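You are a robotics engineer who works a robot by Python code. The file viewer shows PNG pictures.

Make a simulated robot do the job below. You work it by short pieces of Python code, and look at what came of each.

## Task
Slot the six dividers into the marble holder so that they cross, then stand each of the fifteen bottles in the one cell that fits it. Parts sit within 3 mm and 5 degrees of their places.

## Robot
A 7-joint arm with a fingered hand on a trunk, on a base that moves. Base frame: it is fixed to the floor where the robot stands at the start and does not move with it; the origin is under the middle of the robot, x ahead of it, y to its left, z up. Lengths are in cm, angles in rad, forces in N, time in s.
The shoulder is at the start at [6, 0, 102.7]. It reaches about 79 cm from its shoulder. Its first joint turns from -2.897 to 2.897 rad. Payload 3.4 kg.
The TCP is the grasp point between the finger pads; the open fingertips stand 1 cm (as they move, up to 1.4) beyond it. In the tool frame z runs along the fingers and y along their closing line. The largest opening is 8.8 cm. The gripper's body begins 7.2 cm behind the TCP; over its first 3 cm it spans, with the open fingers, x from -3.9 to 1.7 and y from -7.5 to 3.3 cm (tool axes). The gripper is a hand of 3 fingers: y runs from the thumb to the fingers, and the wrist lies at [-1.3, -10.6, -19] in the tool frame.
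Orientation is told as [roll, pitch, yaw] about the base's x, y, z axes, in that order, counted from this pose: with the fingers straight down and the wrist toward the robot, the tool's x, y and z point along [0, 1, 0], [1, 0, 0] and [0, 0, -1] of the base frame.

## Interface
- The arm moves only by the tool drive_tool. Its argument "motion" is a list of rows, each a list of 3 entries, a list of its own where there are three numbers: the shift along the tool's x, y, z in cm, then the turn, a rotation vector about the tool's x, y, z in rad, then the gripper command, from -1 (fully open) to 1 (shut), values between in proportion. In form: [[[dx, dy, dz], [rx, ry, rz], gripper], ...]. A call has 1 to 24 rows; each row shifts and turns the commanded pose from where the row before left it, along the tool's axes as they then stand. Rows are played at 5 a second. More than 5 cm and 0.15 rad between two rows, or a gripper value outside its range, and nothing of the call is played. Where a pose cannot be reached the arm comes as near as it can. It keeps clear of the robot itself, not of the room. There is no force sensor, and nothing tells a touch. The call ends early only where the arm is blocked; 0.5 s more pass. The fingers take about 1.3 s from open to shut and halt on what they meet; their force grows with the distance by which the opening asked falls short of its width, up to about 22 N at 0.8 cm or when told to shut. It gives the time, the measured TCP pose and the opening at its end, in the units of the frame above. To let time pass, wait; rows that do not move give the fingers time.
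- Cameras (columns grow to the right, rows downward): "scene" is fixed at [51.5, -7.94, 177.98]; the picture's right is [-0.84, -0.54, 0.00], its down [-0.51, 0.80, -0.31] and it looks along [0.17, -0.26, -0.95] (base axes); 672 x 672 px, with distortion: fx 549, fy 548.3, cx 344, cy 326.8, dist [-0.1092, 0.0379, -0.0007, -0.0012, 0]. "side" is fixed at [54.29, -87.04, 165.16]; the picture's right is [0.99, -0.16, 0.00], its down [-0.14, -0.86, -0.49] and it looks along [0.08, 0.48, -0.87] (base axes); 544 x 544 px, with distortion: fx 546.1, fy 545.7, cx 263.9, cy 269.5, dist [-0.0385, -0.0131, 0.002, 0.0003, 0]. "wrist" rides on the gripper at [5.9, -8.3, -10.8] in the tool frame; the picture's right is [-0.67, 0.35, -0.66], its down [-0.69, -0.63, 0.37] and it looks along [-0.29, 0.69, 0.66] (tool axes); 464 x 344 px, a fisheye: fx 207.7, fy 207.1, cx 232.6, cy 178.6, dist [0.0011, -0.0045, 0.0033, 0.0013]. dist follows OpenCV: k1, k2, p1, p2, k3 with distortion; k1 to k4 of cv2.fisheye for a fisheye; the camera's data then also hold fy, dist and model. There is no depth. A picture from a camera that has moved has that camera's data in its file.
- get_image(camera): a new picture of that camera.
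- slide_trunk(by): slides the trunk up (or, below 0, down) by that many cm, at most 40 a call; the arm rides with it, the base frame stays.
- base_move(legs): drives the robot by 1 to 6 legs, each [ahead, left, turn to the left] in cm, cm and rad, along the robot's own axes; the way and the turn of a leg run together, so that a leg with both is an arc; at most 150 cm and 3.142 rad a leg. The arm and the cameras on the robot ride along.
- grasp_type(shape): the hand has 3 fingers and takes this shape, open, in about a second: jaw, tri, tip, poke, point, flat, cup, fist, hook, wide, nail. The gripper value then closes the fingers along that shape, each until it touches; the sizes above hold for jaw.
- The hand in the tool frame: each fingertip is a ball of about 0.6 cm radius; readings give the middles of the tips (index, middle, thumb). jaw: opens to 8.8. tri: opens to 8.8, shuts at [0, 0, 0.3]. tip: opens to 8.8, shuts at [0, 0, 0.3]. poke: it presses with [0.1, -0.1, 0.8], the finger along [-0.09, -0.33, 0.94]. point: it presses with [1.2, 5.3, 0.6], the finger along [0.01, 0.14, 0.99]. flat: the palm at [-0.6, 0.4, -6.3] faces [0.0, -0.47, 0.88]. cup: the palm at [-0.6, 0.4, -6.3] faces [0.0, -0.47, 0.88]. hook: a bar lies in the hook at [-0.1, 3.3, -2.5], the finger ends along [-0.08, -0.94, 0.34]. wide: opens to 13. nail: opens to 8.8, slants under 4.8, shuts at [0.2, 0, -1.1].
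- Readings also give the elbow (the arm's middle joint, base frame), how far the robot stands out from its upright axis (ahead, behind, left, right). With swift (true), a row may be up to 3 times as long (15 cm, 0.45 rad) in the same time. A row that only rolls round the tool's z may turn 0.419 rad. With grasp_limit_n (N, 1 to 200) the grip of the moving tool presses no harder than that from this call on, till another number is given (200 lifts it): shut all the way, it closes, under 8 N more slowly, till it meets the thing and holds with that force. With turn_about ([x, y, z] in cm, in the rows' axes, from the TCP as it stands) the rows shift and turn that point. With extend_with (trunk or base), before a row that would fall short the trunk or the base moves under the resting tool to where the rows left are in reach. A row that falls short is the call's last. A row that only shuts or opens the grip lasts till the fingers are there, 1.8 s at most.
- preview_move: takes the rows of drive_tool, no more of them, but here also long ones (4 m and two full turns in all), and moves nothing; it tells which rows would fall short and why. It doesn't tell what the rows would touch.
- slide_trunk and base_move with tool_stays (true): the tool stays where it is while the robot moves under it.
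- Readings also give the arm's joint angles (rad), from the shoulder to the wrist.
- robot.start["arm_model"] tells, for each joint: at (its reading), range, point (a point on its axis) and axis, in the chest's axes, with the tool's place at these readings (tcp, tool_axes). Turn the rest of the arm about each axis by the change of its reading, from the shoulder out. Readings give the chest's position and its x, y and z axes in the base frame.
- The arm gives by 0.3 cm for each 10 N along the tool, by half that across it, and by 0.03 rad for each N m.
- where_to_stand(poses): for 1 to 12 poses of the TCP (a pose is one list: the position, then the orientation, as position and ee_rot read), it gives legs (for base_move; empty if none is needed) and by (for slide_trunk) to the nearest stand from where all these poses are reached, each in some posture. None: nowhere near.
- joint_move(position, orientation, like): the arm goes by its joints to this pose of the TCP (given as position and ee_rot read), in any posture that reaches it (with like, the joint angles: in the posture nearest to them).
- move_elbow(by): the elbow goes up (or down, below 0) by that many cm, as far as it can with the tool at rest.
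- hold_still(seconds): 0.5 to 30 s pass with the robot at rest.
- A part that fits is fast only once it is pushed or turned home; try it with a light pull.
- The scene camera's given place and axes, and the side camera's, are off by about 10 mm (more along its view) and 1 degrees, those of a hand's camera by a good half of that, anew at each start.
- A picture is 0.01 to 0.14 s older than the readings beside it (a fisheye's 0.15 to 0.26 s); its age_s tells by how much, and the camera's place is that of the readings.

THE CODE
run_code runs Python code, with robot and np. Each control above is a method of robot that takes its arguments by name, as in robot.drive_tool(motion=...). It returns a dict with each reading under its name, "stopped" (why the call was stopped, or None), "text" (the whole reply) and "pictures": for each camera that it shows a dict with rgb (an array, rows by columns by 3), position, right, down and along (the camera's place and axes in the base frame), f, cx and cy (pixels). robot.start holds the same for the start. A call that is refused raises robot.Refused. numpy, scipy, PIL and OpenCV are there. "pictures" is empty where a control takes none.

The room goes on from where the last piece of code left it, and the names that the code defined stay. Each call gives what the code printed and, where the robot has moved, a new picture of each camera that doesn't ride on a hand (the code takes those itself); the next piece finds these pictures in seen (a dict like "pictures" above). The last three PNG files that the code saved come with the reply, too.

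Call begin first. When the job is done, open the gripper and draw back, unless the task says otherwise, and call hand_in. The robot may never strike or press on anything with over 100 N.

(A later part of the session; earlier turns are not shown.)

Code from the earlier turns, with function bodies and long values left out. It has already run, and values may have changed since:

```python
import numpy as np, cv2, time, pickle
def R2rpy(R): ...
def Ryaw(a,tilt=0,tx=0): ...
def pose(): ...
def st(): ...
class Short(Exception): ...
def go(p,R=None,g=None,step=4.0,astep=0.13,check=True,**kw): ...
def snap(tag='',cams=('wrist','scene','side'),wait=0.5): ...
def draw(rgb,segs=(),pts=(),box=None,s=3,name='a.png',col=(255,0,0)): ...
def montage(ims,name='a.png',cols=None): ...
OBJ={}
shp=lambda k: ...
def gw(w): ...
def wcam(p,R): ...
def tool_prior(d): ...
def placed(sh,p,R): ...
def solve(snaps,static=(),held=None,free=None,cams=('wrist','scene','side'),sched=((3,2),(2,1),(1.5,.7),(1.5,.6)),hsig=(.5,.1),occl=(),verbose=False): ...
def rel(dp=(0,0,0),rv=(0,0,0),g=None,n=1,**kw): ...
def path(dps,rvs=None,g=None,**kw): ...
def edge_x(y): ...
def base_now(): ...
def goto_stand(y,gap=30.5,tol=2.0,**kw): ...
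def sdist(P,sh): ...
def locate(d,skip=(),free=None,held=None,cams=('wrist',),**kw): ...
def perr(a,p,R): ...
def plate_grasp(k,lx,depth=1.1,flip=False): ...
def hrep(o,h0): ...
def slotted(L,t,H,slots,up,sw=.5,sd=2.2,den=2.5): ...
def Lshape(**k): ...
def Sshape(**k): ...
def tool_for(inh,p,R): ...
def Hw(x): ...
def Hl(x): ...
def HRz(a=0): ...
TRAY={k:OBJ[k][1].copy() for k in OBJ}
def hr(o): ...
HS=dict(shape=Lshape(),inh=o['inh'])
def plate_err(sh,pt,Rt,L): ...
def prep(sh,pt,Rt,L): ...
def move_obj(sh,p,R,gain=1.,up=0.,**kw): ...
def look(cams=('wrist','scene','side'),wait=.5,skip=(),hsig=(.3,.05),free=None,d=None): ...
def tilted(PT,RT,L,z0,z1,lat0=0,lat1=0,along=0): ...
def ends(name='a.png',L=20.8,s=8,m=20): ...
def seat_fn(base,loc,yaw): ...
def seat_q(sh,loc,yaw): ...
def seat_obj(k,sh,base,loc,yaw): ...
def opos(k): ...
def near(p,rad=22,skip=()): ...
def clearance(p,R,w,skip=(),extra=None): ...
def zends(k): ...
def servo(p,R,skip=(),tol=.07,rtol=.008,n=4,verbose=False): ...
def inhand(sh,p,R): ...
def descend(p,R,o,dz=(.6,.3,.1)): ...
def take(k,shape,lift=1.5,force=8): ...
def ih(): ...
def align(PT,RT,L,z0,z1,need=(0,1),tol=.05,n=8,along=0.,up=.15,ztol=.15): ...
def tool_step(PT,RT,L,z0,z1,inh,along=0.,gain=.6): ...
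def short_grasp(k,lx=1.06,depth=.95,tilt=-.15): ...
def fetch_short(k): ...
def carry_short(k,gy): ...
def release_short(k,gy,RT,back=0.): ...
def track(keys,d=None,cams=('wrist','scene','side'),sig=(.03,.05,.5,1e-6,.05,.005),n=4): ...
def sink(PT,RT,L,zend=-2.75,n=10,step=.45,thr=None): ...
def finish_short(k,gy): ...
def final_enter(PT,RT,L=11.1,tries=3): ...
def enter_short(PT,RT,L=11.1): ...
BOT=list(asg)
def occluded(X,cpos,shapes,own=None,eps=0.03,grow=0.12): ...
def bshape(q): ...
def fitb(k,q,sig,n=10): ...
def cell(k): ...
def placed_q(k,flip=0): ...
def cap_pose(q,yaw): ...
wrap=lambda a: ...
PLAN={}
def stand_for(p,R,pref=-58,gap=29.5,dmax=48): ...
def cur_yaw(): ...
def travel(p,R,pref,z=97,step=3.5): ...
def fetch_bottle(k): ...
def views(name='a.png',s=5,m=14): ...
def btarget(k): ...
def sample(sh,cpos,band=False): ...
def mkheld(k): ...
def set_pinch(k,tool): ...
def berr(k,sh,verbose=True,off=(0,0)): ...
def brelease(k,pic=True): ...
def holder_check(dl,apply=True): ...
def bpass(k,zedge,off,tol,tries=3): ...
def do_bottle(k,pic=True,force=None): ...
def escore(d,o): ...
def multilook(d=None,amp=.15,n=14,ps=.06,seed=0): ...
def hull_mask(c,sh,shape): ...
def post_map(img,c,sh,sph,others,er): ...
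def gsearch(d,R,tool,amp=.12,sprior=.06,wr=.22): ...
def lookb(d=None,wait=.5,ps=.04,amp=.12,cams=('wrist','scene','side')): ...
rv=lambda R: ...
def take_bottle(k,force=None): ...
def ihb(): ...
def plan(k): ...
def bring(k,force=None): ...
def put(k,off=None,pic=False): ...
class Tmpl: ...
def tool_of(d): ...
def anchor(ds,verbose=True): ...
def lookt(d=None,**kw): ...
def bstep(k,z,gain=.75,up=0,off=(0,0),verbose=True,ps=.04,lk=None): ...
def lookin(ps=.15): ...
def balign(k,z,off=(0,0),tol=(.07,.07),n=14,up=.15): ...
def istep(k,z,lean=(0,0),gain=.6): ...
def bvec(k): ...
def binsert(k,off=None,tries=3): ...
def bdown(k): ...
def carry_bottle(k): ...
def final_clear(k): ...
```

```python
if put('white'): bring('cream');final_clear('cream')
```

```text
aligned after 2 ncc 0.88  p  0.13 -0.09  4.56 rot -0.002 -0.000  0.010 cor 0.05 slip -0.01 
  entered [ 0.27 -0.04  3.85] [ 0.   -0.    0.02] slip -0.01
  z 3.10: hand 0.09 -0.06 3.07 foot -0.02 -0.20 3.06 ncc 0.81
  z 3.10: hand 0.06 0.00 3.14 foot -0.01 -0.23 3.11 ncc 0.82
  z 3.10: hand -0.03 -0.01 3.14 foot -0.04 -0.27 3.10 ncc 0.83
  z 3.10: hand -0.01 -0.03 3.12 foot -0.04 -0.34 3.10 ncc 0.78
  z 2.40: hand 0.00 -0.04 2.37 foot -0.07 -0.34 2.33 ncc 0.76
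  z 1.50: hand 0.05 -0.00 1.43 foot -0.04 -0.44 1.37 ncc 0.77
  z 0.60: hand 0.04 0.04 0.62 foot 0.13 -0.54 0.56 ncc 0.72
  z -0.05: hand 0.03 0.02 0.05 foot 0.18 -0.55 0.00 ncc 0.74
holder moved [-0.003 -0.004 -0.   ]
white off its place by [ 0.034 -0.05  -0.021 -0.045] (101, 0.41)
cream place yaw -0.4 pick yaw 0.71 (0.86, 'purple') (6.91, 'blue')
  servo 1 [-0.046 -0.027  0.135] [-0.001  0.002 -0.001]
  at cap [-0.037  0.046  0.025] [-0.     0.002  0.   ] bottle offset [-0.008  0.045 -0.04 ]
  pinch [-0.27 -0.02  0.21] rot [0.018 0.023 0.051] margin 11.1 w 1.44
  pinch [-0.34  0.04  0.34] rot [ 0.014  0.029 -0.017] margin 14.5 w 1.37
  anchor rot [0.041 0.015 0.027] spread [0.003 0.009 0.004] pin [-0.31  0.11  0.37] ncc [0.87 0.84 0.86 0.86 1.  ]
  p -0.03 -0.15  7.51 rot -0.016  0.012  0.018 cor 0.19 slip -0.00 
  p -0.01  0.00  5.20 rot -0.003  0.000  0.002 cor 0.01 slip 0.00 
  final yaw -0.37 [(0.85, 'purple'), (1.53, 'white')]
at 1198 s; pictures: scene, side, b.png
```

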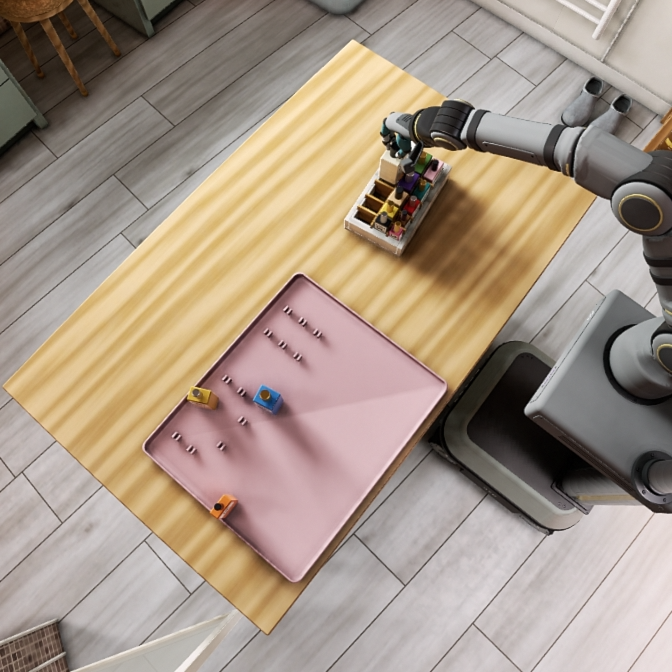

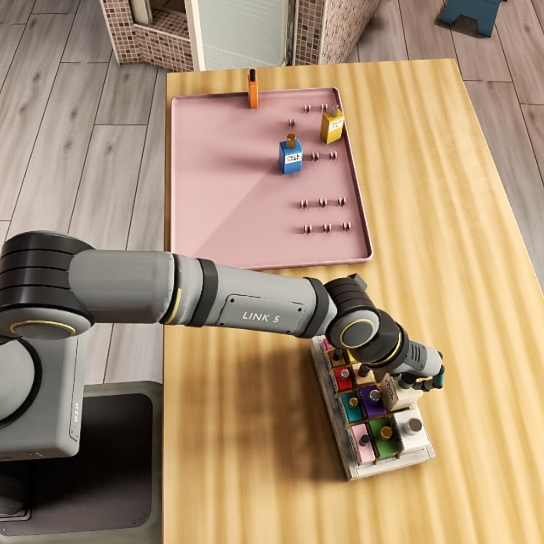

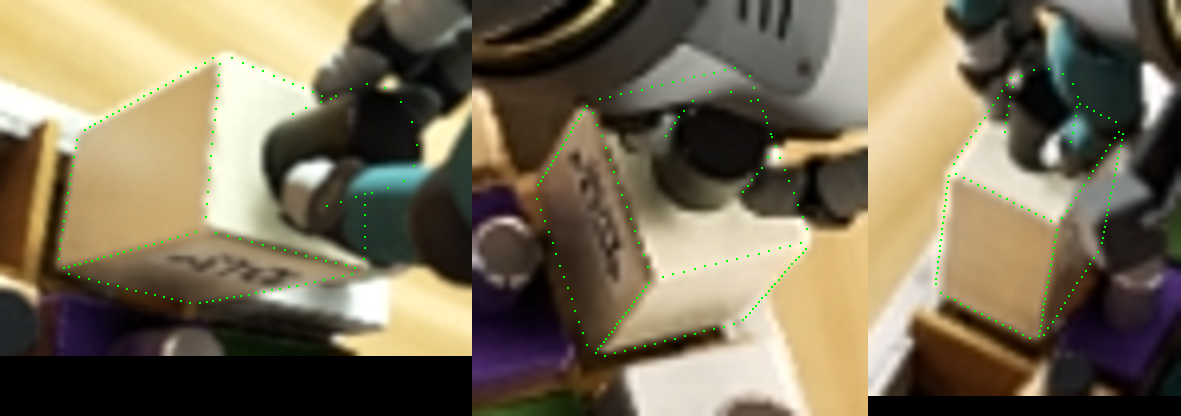

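```python
if put('cream'): bring('blue');final_clear('blue')
```

```text
aligned after 1 ncc 0.92  p  0.11 -0.06  4.46 rot -0.005 -0.001  0.006 cor 0.07 slip 0.00 
  entered [ 0.2  -0.14  3.91] [-0. -0.  0.] slip 0.01
  z 3.10: hand -0.01 -0.00 3.12 foot -0.09 -0.18 3.09 ncc 0.86
  z 2.40: hand 0.11 0.05 2.32 foot 0.06 -0.14 2.28 ncc 0.82
  z 1.50: hand -0.07 0.01 1.55 foot 0.02 -0.38 1.50 ncc 0.75
  z 0.60: hand -0.05 0.07 0.65 foot 0.11 -0.48 0.59 ncc 0.75
  z -0.05: hand 0.02 -0.02 -0.01 foot -0.00 -0.53 -0.07 ncc 0.79
holder moved [-0.01  -0.006  0.   ]
cream off its place by [ 0.107  0.034  0.004 -0.138] (95, 0.28)
blue place yaw -0.4 pick yaw -0.33 (0.92, 'tan') (7.27, 'gold')
  servo 0 [-0.058  0.085  0.129] [-0.001 -0.001 -0.004]
  at cap [ 0.05  -0.056 -0.139] [-0.    -0.002 -0.004] bottle offset [-0.025 -0.042 -0.003]
  pinch [-0.31  0.06  0.43] rot [ 0.019  0.017 -0.003] margin 7.0 w 1.17
  pinch [-0.27  0.05  0.34] rot [0.025 0.025 0.003] margin 3.9 w 1.17
  anchor rot [0.042 0.016 0.009] spread [0.005 0.005 0.004] pin [-0.26  0.07  0.32] ncc [0.95 0.95 0.97 0.96 1.  ]
  p -0.14 -0.19  7.45 rot -0.018  0.016  0.001 cor 0.19 slip -0.00 
  p -0.07 -0.06  5.14 rot -0.006  0.010 -0.001 cor 0.07 slip -0.02 
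  final yaw -0.40 [(0.87, 'tan'), (0.95, 'cream')]
at 1242 s; pictures: scene, side, b.png
```

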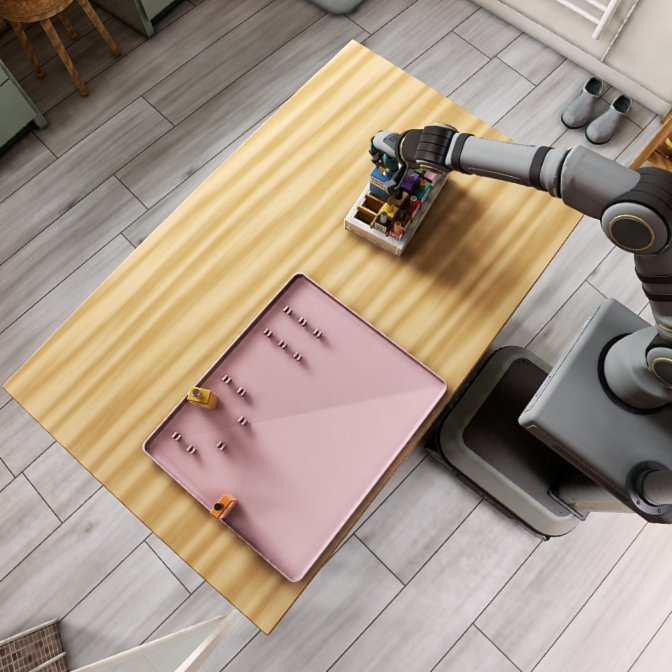

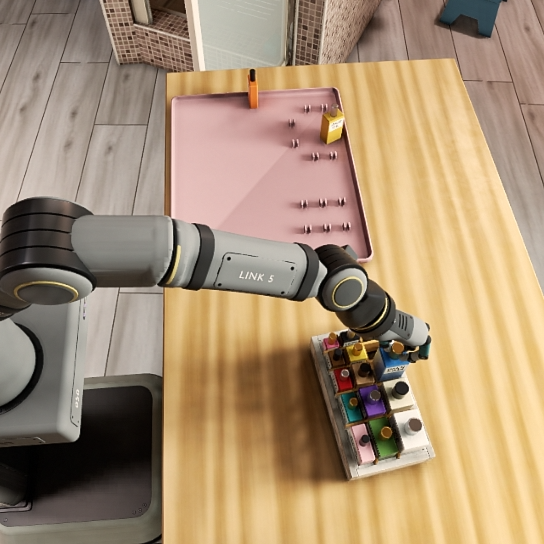

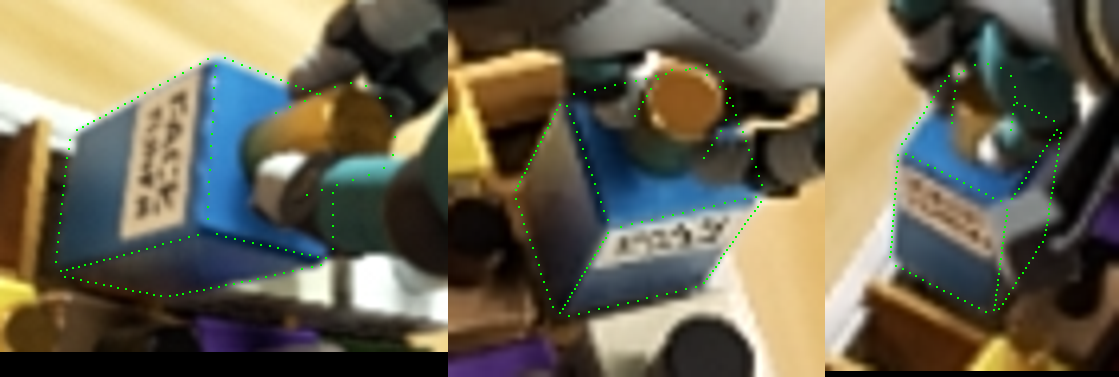

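```python
if put('blue'): bring('gold');final_clear('gold')
```

```text
aligned after 1 ncc 0.93  p  0.01  0.05  4.60 rot -0.000 -0.002 -0.006 cor 0.12 slip -0.02 
  entered [0.1  0.03 3.88] [ 0. -0. -0.] slip -0.01
  z 3.10: hand 0.10 0.05 3.06 foot 0.03 -0.03 3.07 ncc 0.84
  z 2.40: hand 0.04 -0.01 2.28 foot -0.01 -0.03 2.29 ncc 0.90
  z 1.50: hand -0.01 -0.02 1.54 foot -0.00 -0.02 1.56 ncc 0.92
  z 0.60: hand 0.05 0.03 0.65 foot 0.04 0.05 0.65 ncc 0.89
  z -0.05: hand 0.06 -0.08 -0.05 foot 0.17 -0.14 -0.05 ncc 0.90
holder moved [-0.012 -0.008  0.   ]
blue off its place by [ 0.101 -0.014  0.017 -0.102] (91, 0.21)
gold place yaw -0.3 pick yaw -0.0 (1.07, 'blue') (11.18, 'orange')
  servo 1 [0.067 0.049 0.094] [ 0.    -0.002  0.004]
  at cap [ 0.077 -0.004  0.015] [ 0.001 -0.002  0.004] bottle offset [ 0.023 -0.012  0.035]
  pinch [-0.26  0.03  0.21] rot [ 0.018  0.004 -0.028] margin 2.8 w 0.64
  pinch [-0.25  0.08  0.25] rot [ 0.049 -0.    -0.149] margin 3.3 w 0.53
  anchor rot [ 0.042  0.011 -0.135] spread [0.008 0.005 0.017] pin [-0.35  0.07  0.3 ] ncc [0.96 0.92 0.94 0.94 1.  ]
  p  0.02  0.05  7.61 rot  0.006 -0.005  0.038 cor 0.13 slip -0.00 
  p -0.04  0.01  5.27 rot -0.001  0.003  0.012 cor 0.06 slip -0.01 
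  final yaw -0.43 [(0.95, 'blue'), (1.35, 'black')]
at 1285 s; pictures: scene, side, b.png
```

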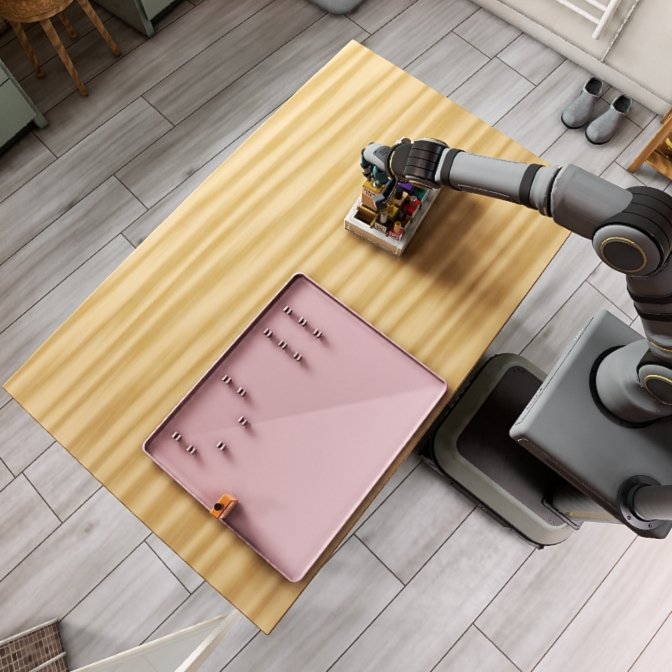

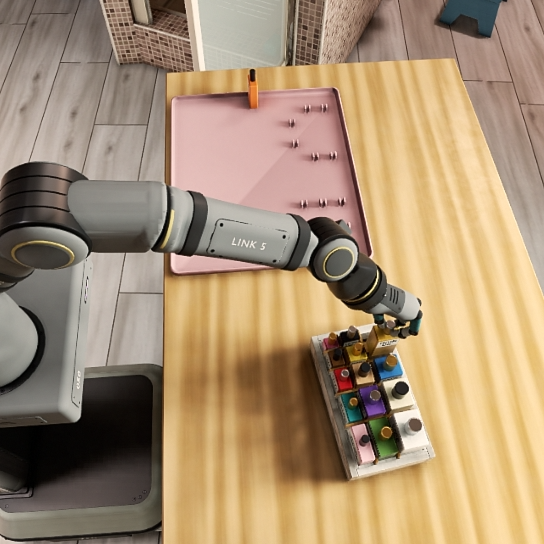

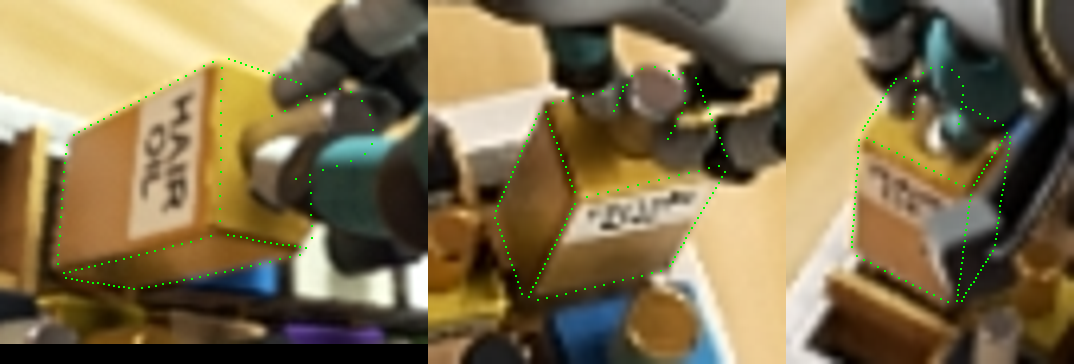

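```python
if put('gold'): bring('orange');final_clear('orange')
```

```text
aligned after 1 ncc 0.94  p  0.19  0.01  4.52 rot  0.001 -0.005  0.004 cor 0.07 slip -0.03 
  entered [ 0.2  -0.06  3.84] [-0.02  0.    0.01] slip -0.02
  z 3.10: hand -0.02 -0.07 3.10 foot -0.06 -0.08 3.12 ncc 0.91
  z 2.40: hand 0.04 -0.05 2.41 foot -0.09 -0.05 2.45 ncc 0.90
  z 1.50: hand 0.01 0.09 1.47 foot -0.02 -0.07 1.48 ncc 0.87
  z 0.60: hand 0.05 0.07 0.50 foot 0.11 -0.08 0.50 ncc 0.89
  z -0.05: hand -0.01 -0.00 0.05 foot 0.12 0.01 0.06 ncc 0.90
holder moved [-0.012 -0.009  0.001]
gold off its place by [ 0.07  -0.005 -0.031 -0.109] (100, 0.22)
orange place yaw -0.2 pick yaw 1.28 (0.55, 'gold') (9, None)
  servo 2 [ 0.035  0.074 -0.104] [ 0.001  0.003 -0.003]
  at cap [ 0.016 -0.063  0.149] [ 0.001  0.003 -0.003] bottle offset [0.03  0.119 0.013]
  pinch [-0.29  0.18  0.27] rot [ 0.034  0.005 -0.068] margin 7.4 w 0.3
  pinch [-0.26  0.04  0.2 ] rot [ 0.068  0.037 -0.041] margin 6.1 w 0.28
  anchor rot [0.065 0.013 0.02 ] spread [0.004 0.002 0.005] pin [-0.23  0.08  0.24] ncc [0.92 0.92 0.93 0.99 1.  ]
  p  0.08 -0.09  7.43 rot -0.012 -0.001  0.007 cor 0.10 slip -0.00 
  p  0.04  0.11  5.28 rot  0.005 -0.005 -0.007 cor 0.12 slip -0.01 
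  final yaw -0.18 [(0.79, 'gold'), (0.83, 'black')]
at 1333 s; pictures: scene, side, b.png
```

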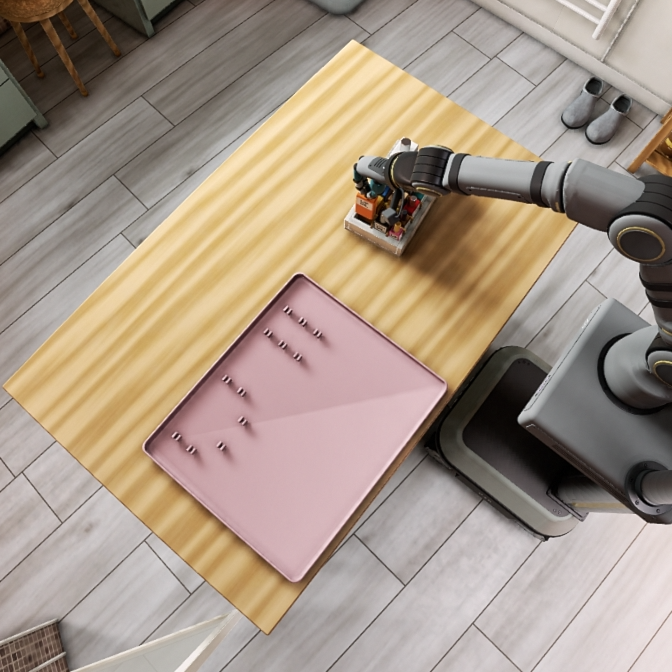

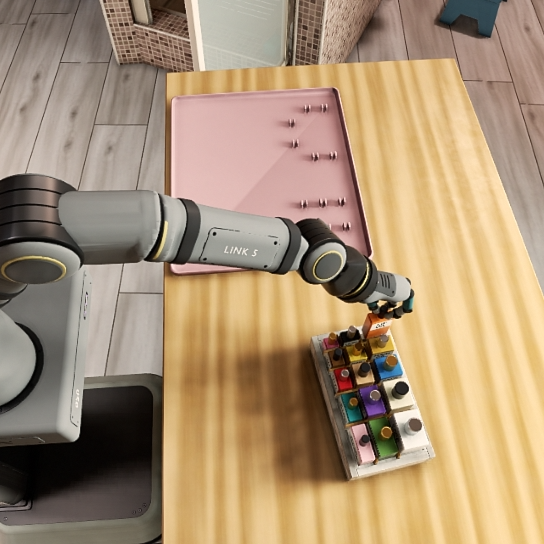

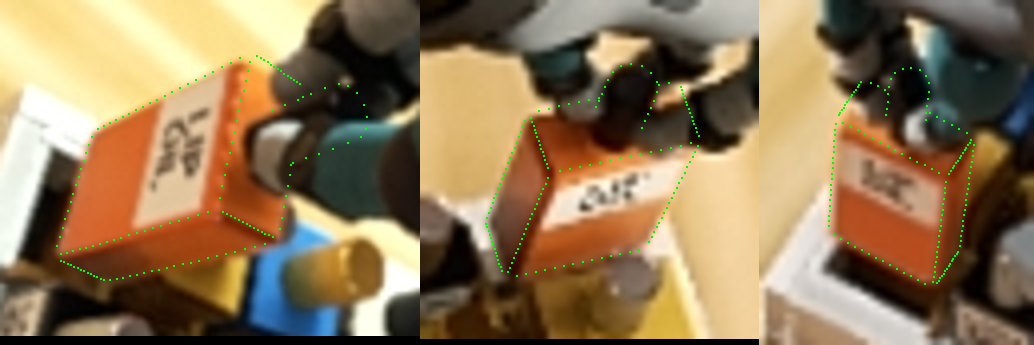

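```python
if put('orange'):
    FIN=[]
    p,R=pose();go([p[0],p[1],94],R,g=gw(5))
    goto_stand(-64,gap=29.5)
    for p,R in [((74,-56,92),Ryaw(0)),((80,-66,91),Ryaw(0)),((78,-77,91),Ryaw(0)),((66,-72,90),Ryaw(-.1)),((68,-74,91),Ryaw(-1.4)),((70,-62,91),Ryaw(-1.3)),((68,-58,91),Ryaw(.9)),((70,-68,93),Ryaw(0,.3,.4))]:
        try: go(p,R,step=3);FIN.append(snap('fin'))
        except Short as e: print('short',p,str(e)[:100])
    go((60,-50,100),Ryaw(0));FIN.append(snap('fin'))
    montage([draw(FIN[i]['wrist']['rgb'],box=(0,90,260,344),s=2.6,name=None) for i in(3,7)],'a.png')
```

```text
aligned after 1 ncc 0.95  p  0.09  0.19  4.67 rot  0.000  0.002 -0.007 cor 0.08 slip -0.01 
  entered [0.09 0.05 3.74] [ 0.    0.   -0.01] slip -0.00
  z 3.10: hand -0.04 0.01 3.10 foot 0.04 0.05 3.11 ncc 0.90
  z 2.40: hand 0.03 0.00 2.32 foot 0.14 -0.03 2.30 ncc 0.87
  z 1.50: hand -0.00 0.02 1.58 foot 0.16 -0.00 1.54 ncc 0.87
  z 0.60: hand -0.07 0.03 0.63 foot 0.16 -0.01 0.59 ncc 0.87
  z -0.05: hand -0.00 -0.03 -0.04 foot 0.12 0.08 -0.02 ncc 0.85
holder moved [-0.013 -0.011 -0.   ]
orange off its place by [ 0.005  0.059 -0.003 -0.054] (97, 0.21)
at 1370 s; pictures: scene, side, a.png
```

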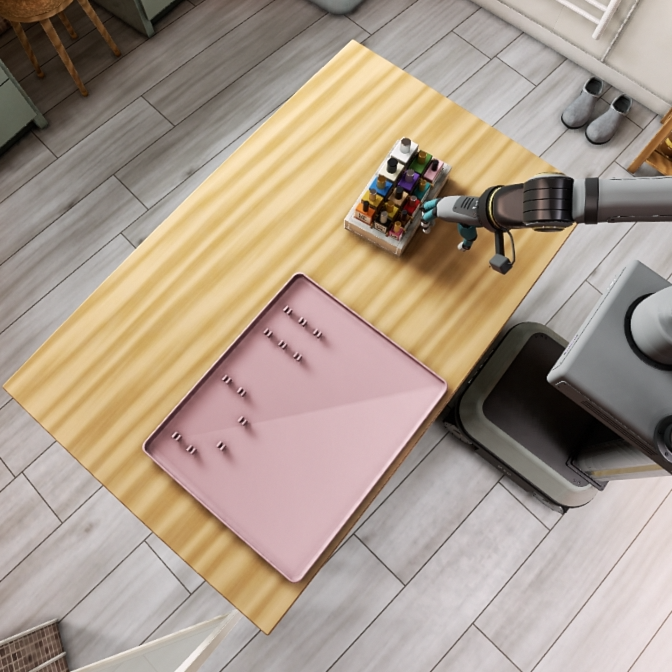

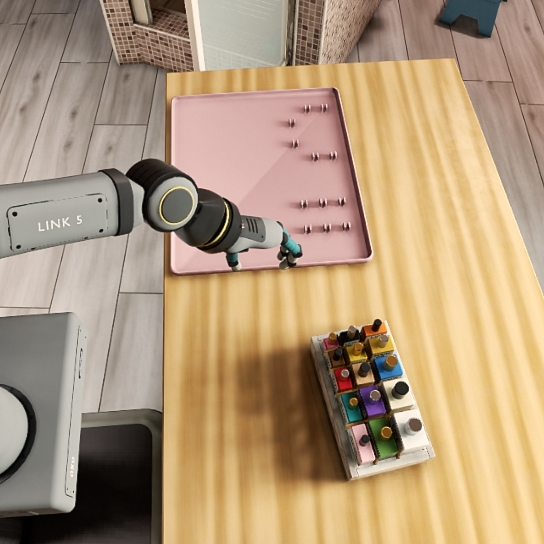

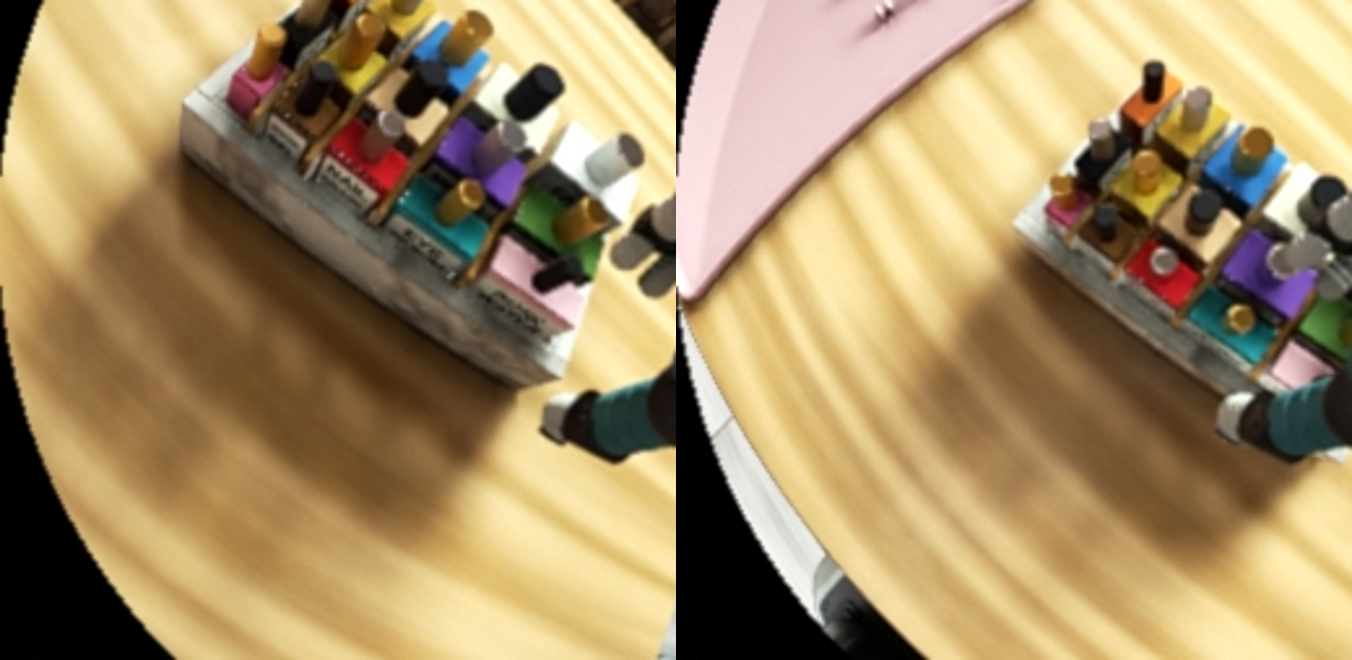

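```python
dl=[{a:b for a,b in d.items() if a not in('scene','side') or j==len(FIN)-1} for j,d in enumerate(FIN)]
holder_check(dl[-4:],apply=False)
for kk in BOT:
    q=placed_q(kk,PLAN[kk][3]);q0_=q.copy()
    for it in range(2):
        o=solve(dl,static=[shp(x) for x in OBJ if x!=kk],free={kk:(bshape,q,[.1,.1,.04,1e-6,1e-6,.15,1e-6,1e-6,.3])},sched=((2,1),(1.5,.7),(1.5,.6)));q=o['free'][kk]
    dq=q-q0_;print('%-7s dx %5.1f dy %5.1f dz %5.1f mm  yaw %5.1f deg'%(kk,*(10*(HRz().T@dq[[0,1,8]])),np.degrees(dq[2])),o['stats'][('wrist',kk)])
for kk in ['L1','L2','S1','S2','S3','S4']:
    o=solve(dl,static=[shp(x) for x in OBJ if x!=kk],free={kk:(OBJ[kk][0],np.zeros(6),[.05,.05,.3,1e-6,.03,.005])},sched=((2,1),(1.5,.7),(1.5,.6)));print(kk,o['free'][kk],o['stats'][('wrist',kk)])
go((46,-62,106),Ryaw(0),g=-1,grasp_limit_n=200);d=snap('end');st()
montage([draw(d['side']['rgb'],box=(295,305,450,490),s=4.5,name=None),draw(d['scene']['rgb'],box=(335,125,465,265),s=5.5,name=None)],'a.png')
```

```text
holder moved [-0.001 -0.017  0.001]
white   dx  -0.0 dy  -0.5 dz  -0.3 mm  yaw  -2.0 deg (283, 0.22)
green   dx   0.1 dy   0.4 dz  -0.2 mm  yaw  -0.6 deg (278, 0.24)
pink    dx   0.5 dy  -0.7 dz   0.2 mm  yaw  -0.2 deg (298, 0.27)
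cream   dx   0.8 dy   0.4 dz  -1.1 mm  yaw  -0.1 deg (296, 0.22)
purple  dx   0.2 dy   0.1 dz   1.0 mm  yaw   1.5 deg (342, 0.27)
teal    dx  -0.0 dy   0.6 dz   1.2 mm  yaw   2.2 deg (329, 0.3)
blue    dx   0.6 dy  -0.3 dz  -0.9 mm  yaw   2.2 deg (302, 0.26)
tan     dx  -0.0 dy  -0.1 dz   0.3 mm  yaw  -1.8 deg (328, 0.23)
red     dx  -0.7 dy  -0.2 dz   1.0 mm  yaw   0.5 deg (361, 0.21)
gold    dx   0.4 dy  -0.2 dz  -0.6 mm  yaw  -0.7 deg (302, 0.28)
yellow  dx   0.8 dy  -1.0 dz   1.4 mm  yaw   0.0 deg (310, 0.27)
brown   dx  -0.6 dy  -0.2 dz   0.6 mm  yaw   1.2 deg (376, 0.37)
orange  dx  -0.0 dy   0.6 dz  -0.1 mm  yaw   0.1 deg (346, 0.3)
black   dx  -0.7 dy   0.8 dz   0.5 mm  yaw   0.8 deg (308, 0.33)
rose    dx  -0.0 dy   0.8 dz  -0.5 mm  yaw  -1.0 deg (330, 0.3)
L1 [ 0.014 -0.002 -0.024  0.     0.     0.001] (14, 0.53)
L2 [ 0.031  0.022 -0.026  0.    -0.006  0.005] (90, 0.41)
S1 [ 0.007  0.001  0.084  0.     0.003 -0.005] (89, 0.42)
S2 [ 0.019 -0.009  0.107  0.     0.009  0.003] (125, 0.48)
S3 [ 0.022 -0.    -0.043  0.    -0.005 -0.002] (126, 0.44)
S4 [ 0.034 -0.021  0.021  0.     0.002 -0.   ] (97, 0.4)
pos [46.12, -61.9, 106.14] rot [-0.005, 0.001, 0.003] w 8.13 q [-0.576, -0.721, -0.262, 2.361, -0.412, 0.88, 0.4] base [12.31, -63.69, -0.083] cz 102.68
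at 1376 s; pictures: scene, side, a.png
```

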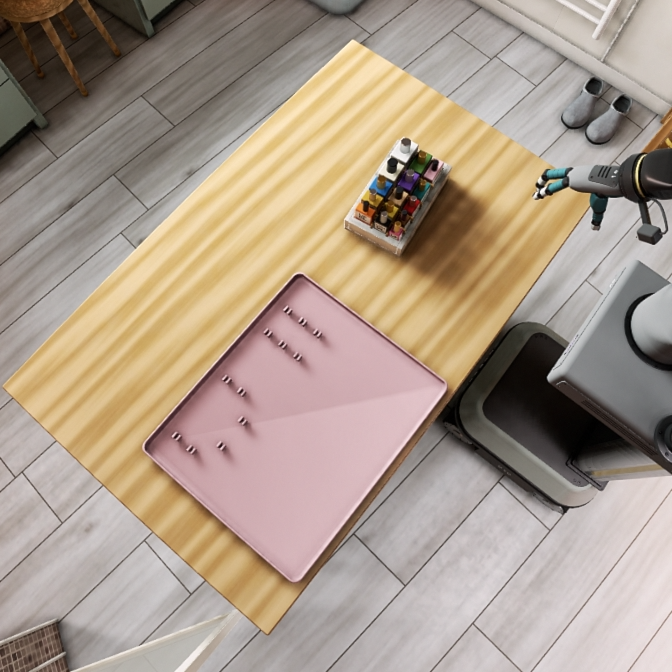

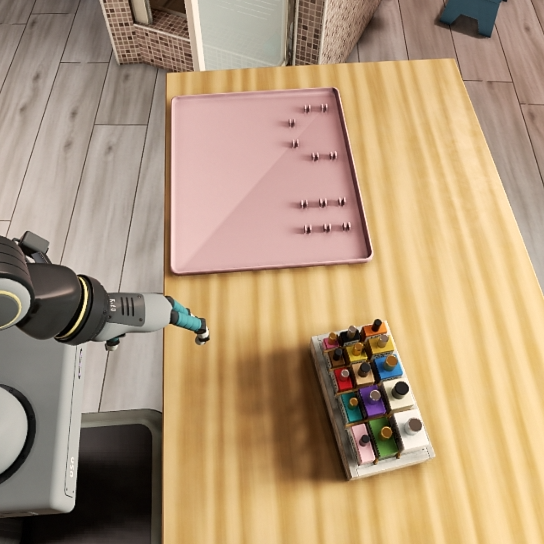

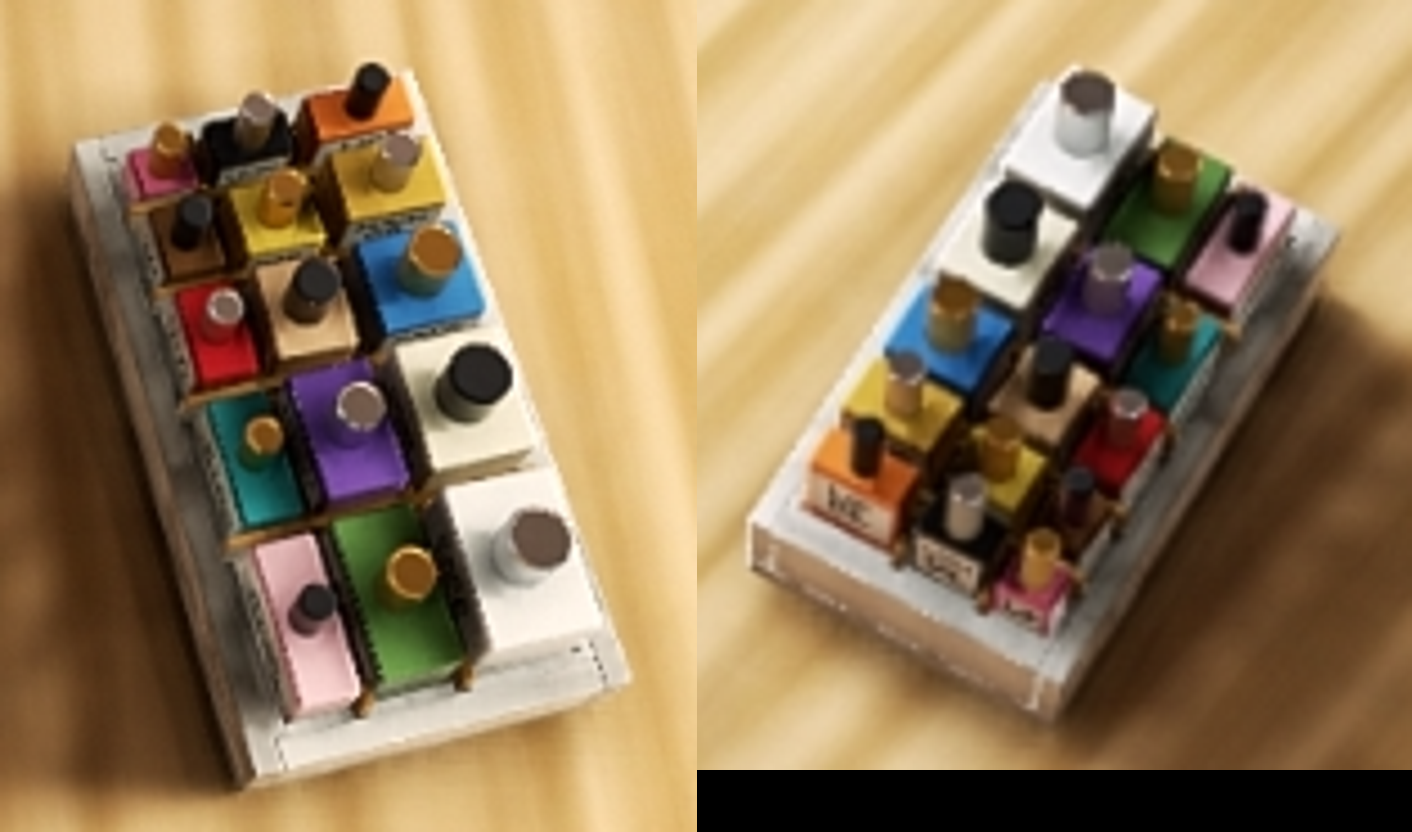

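Request:
hand_in()

```text
Handed in.
```

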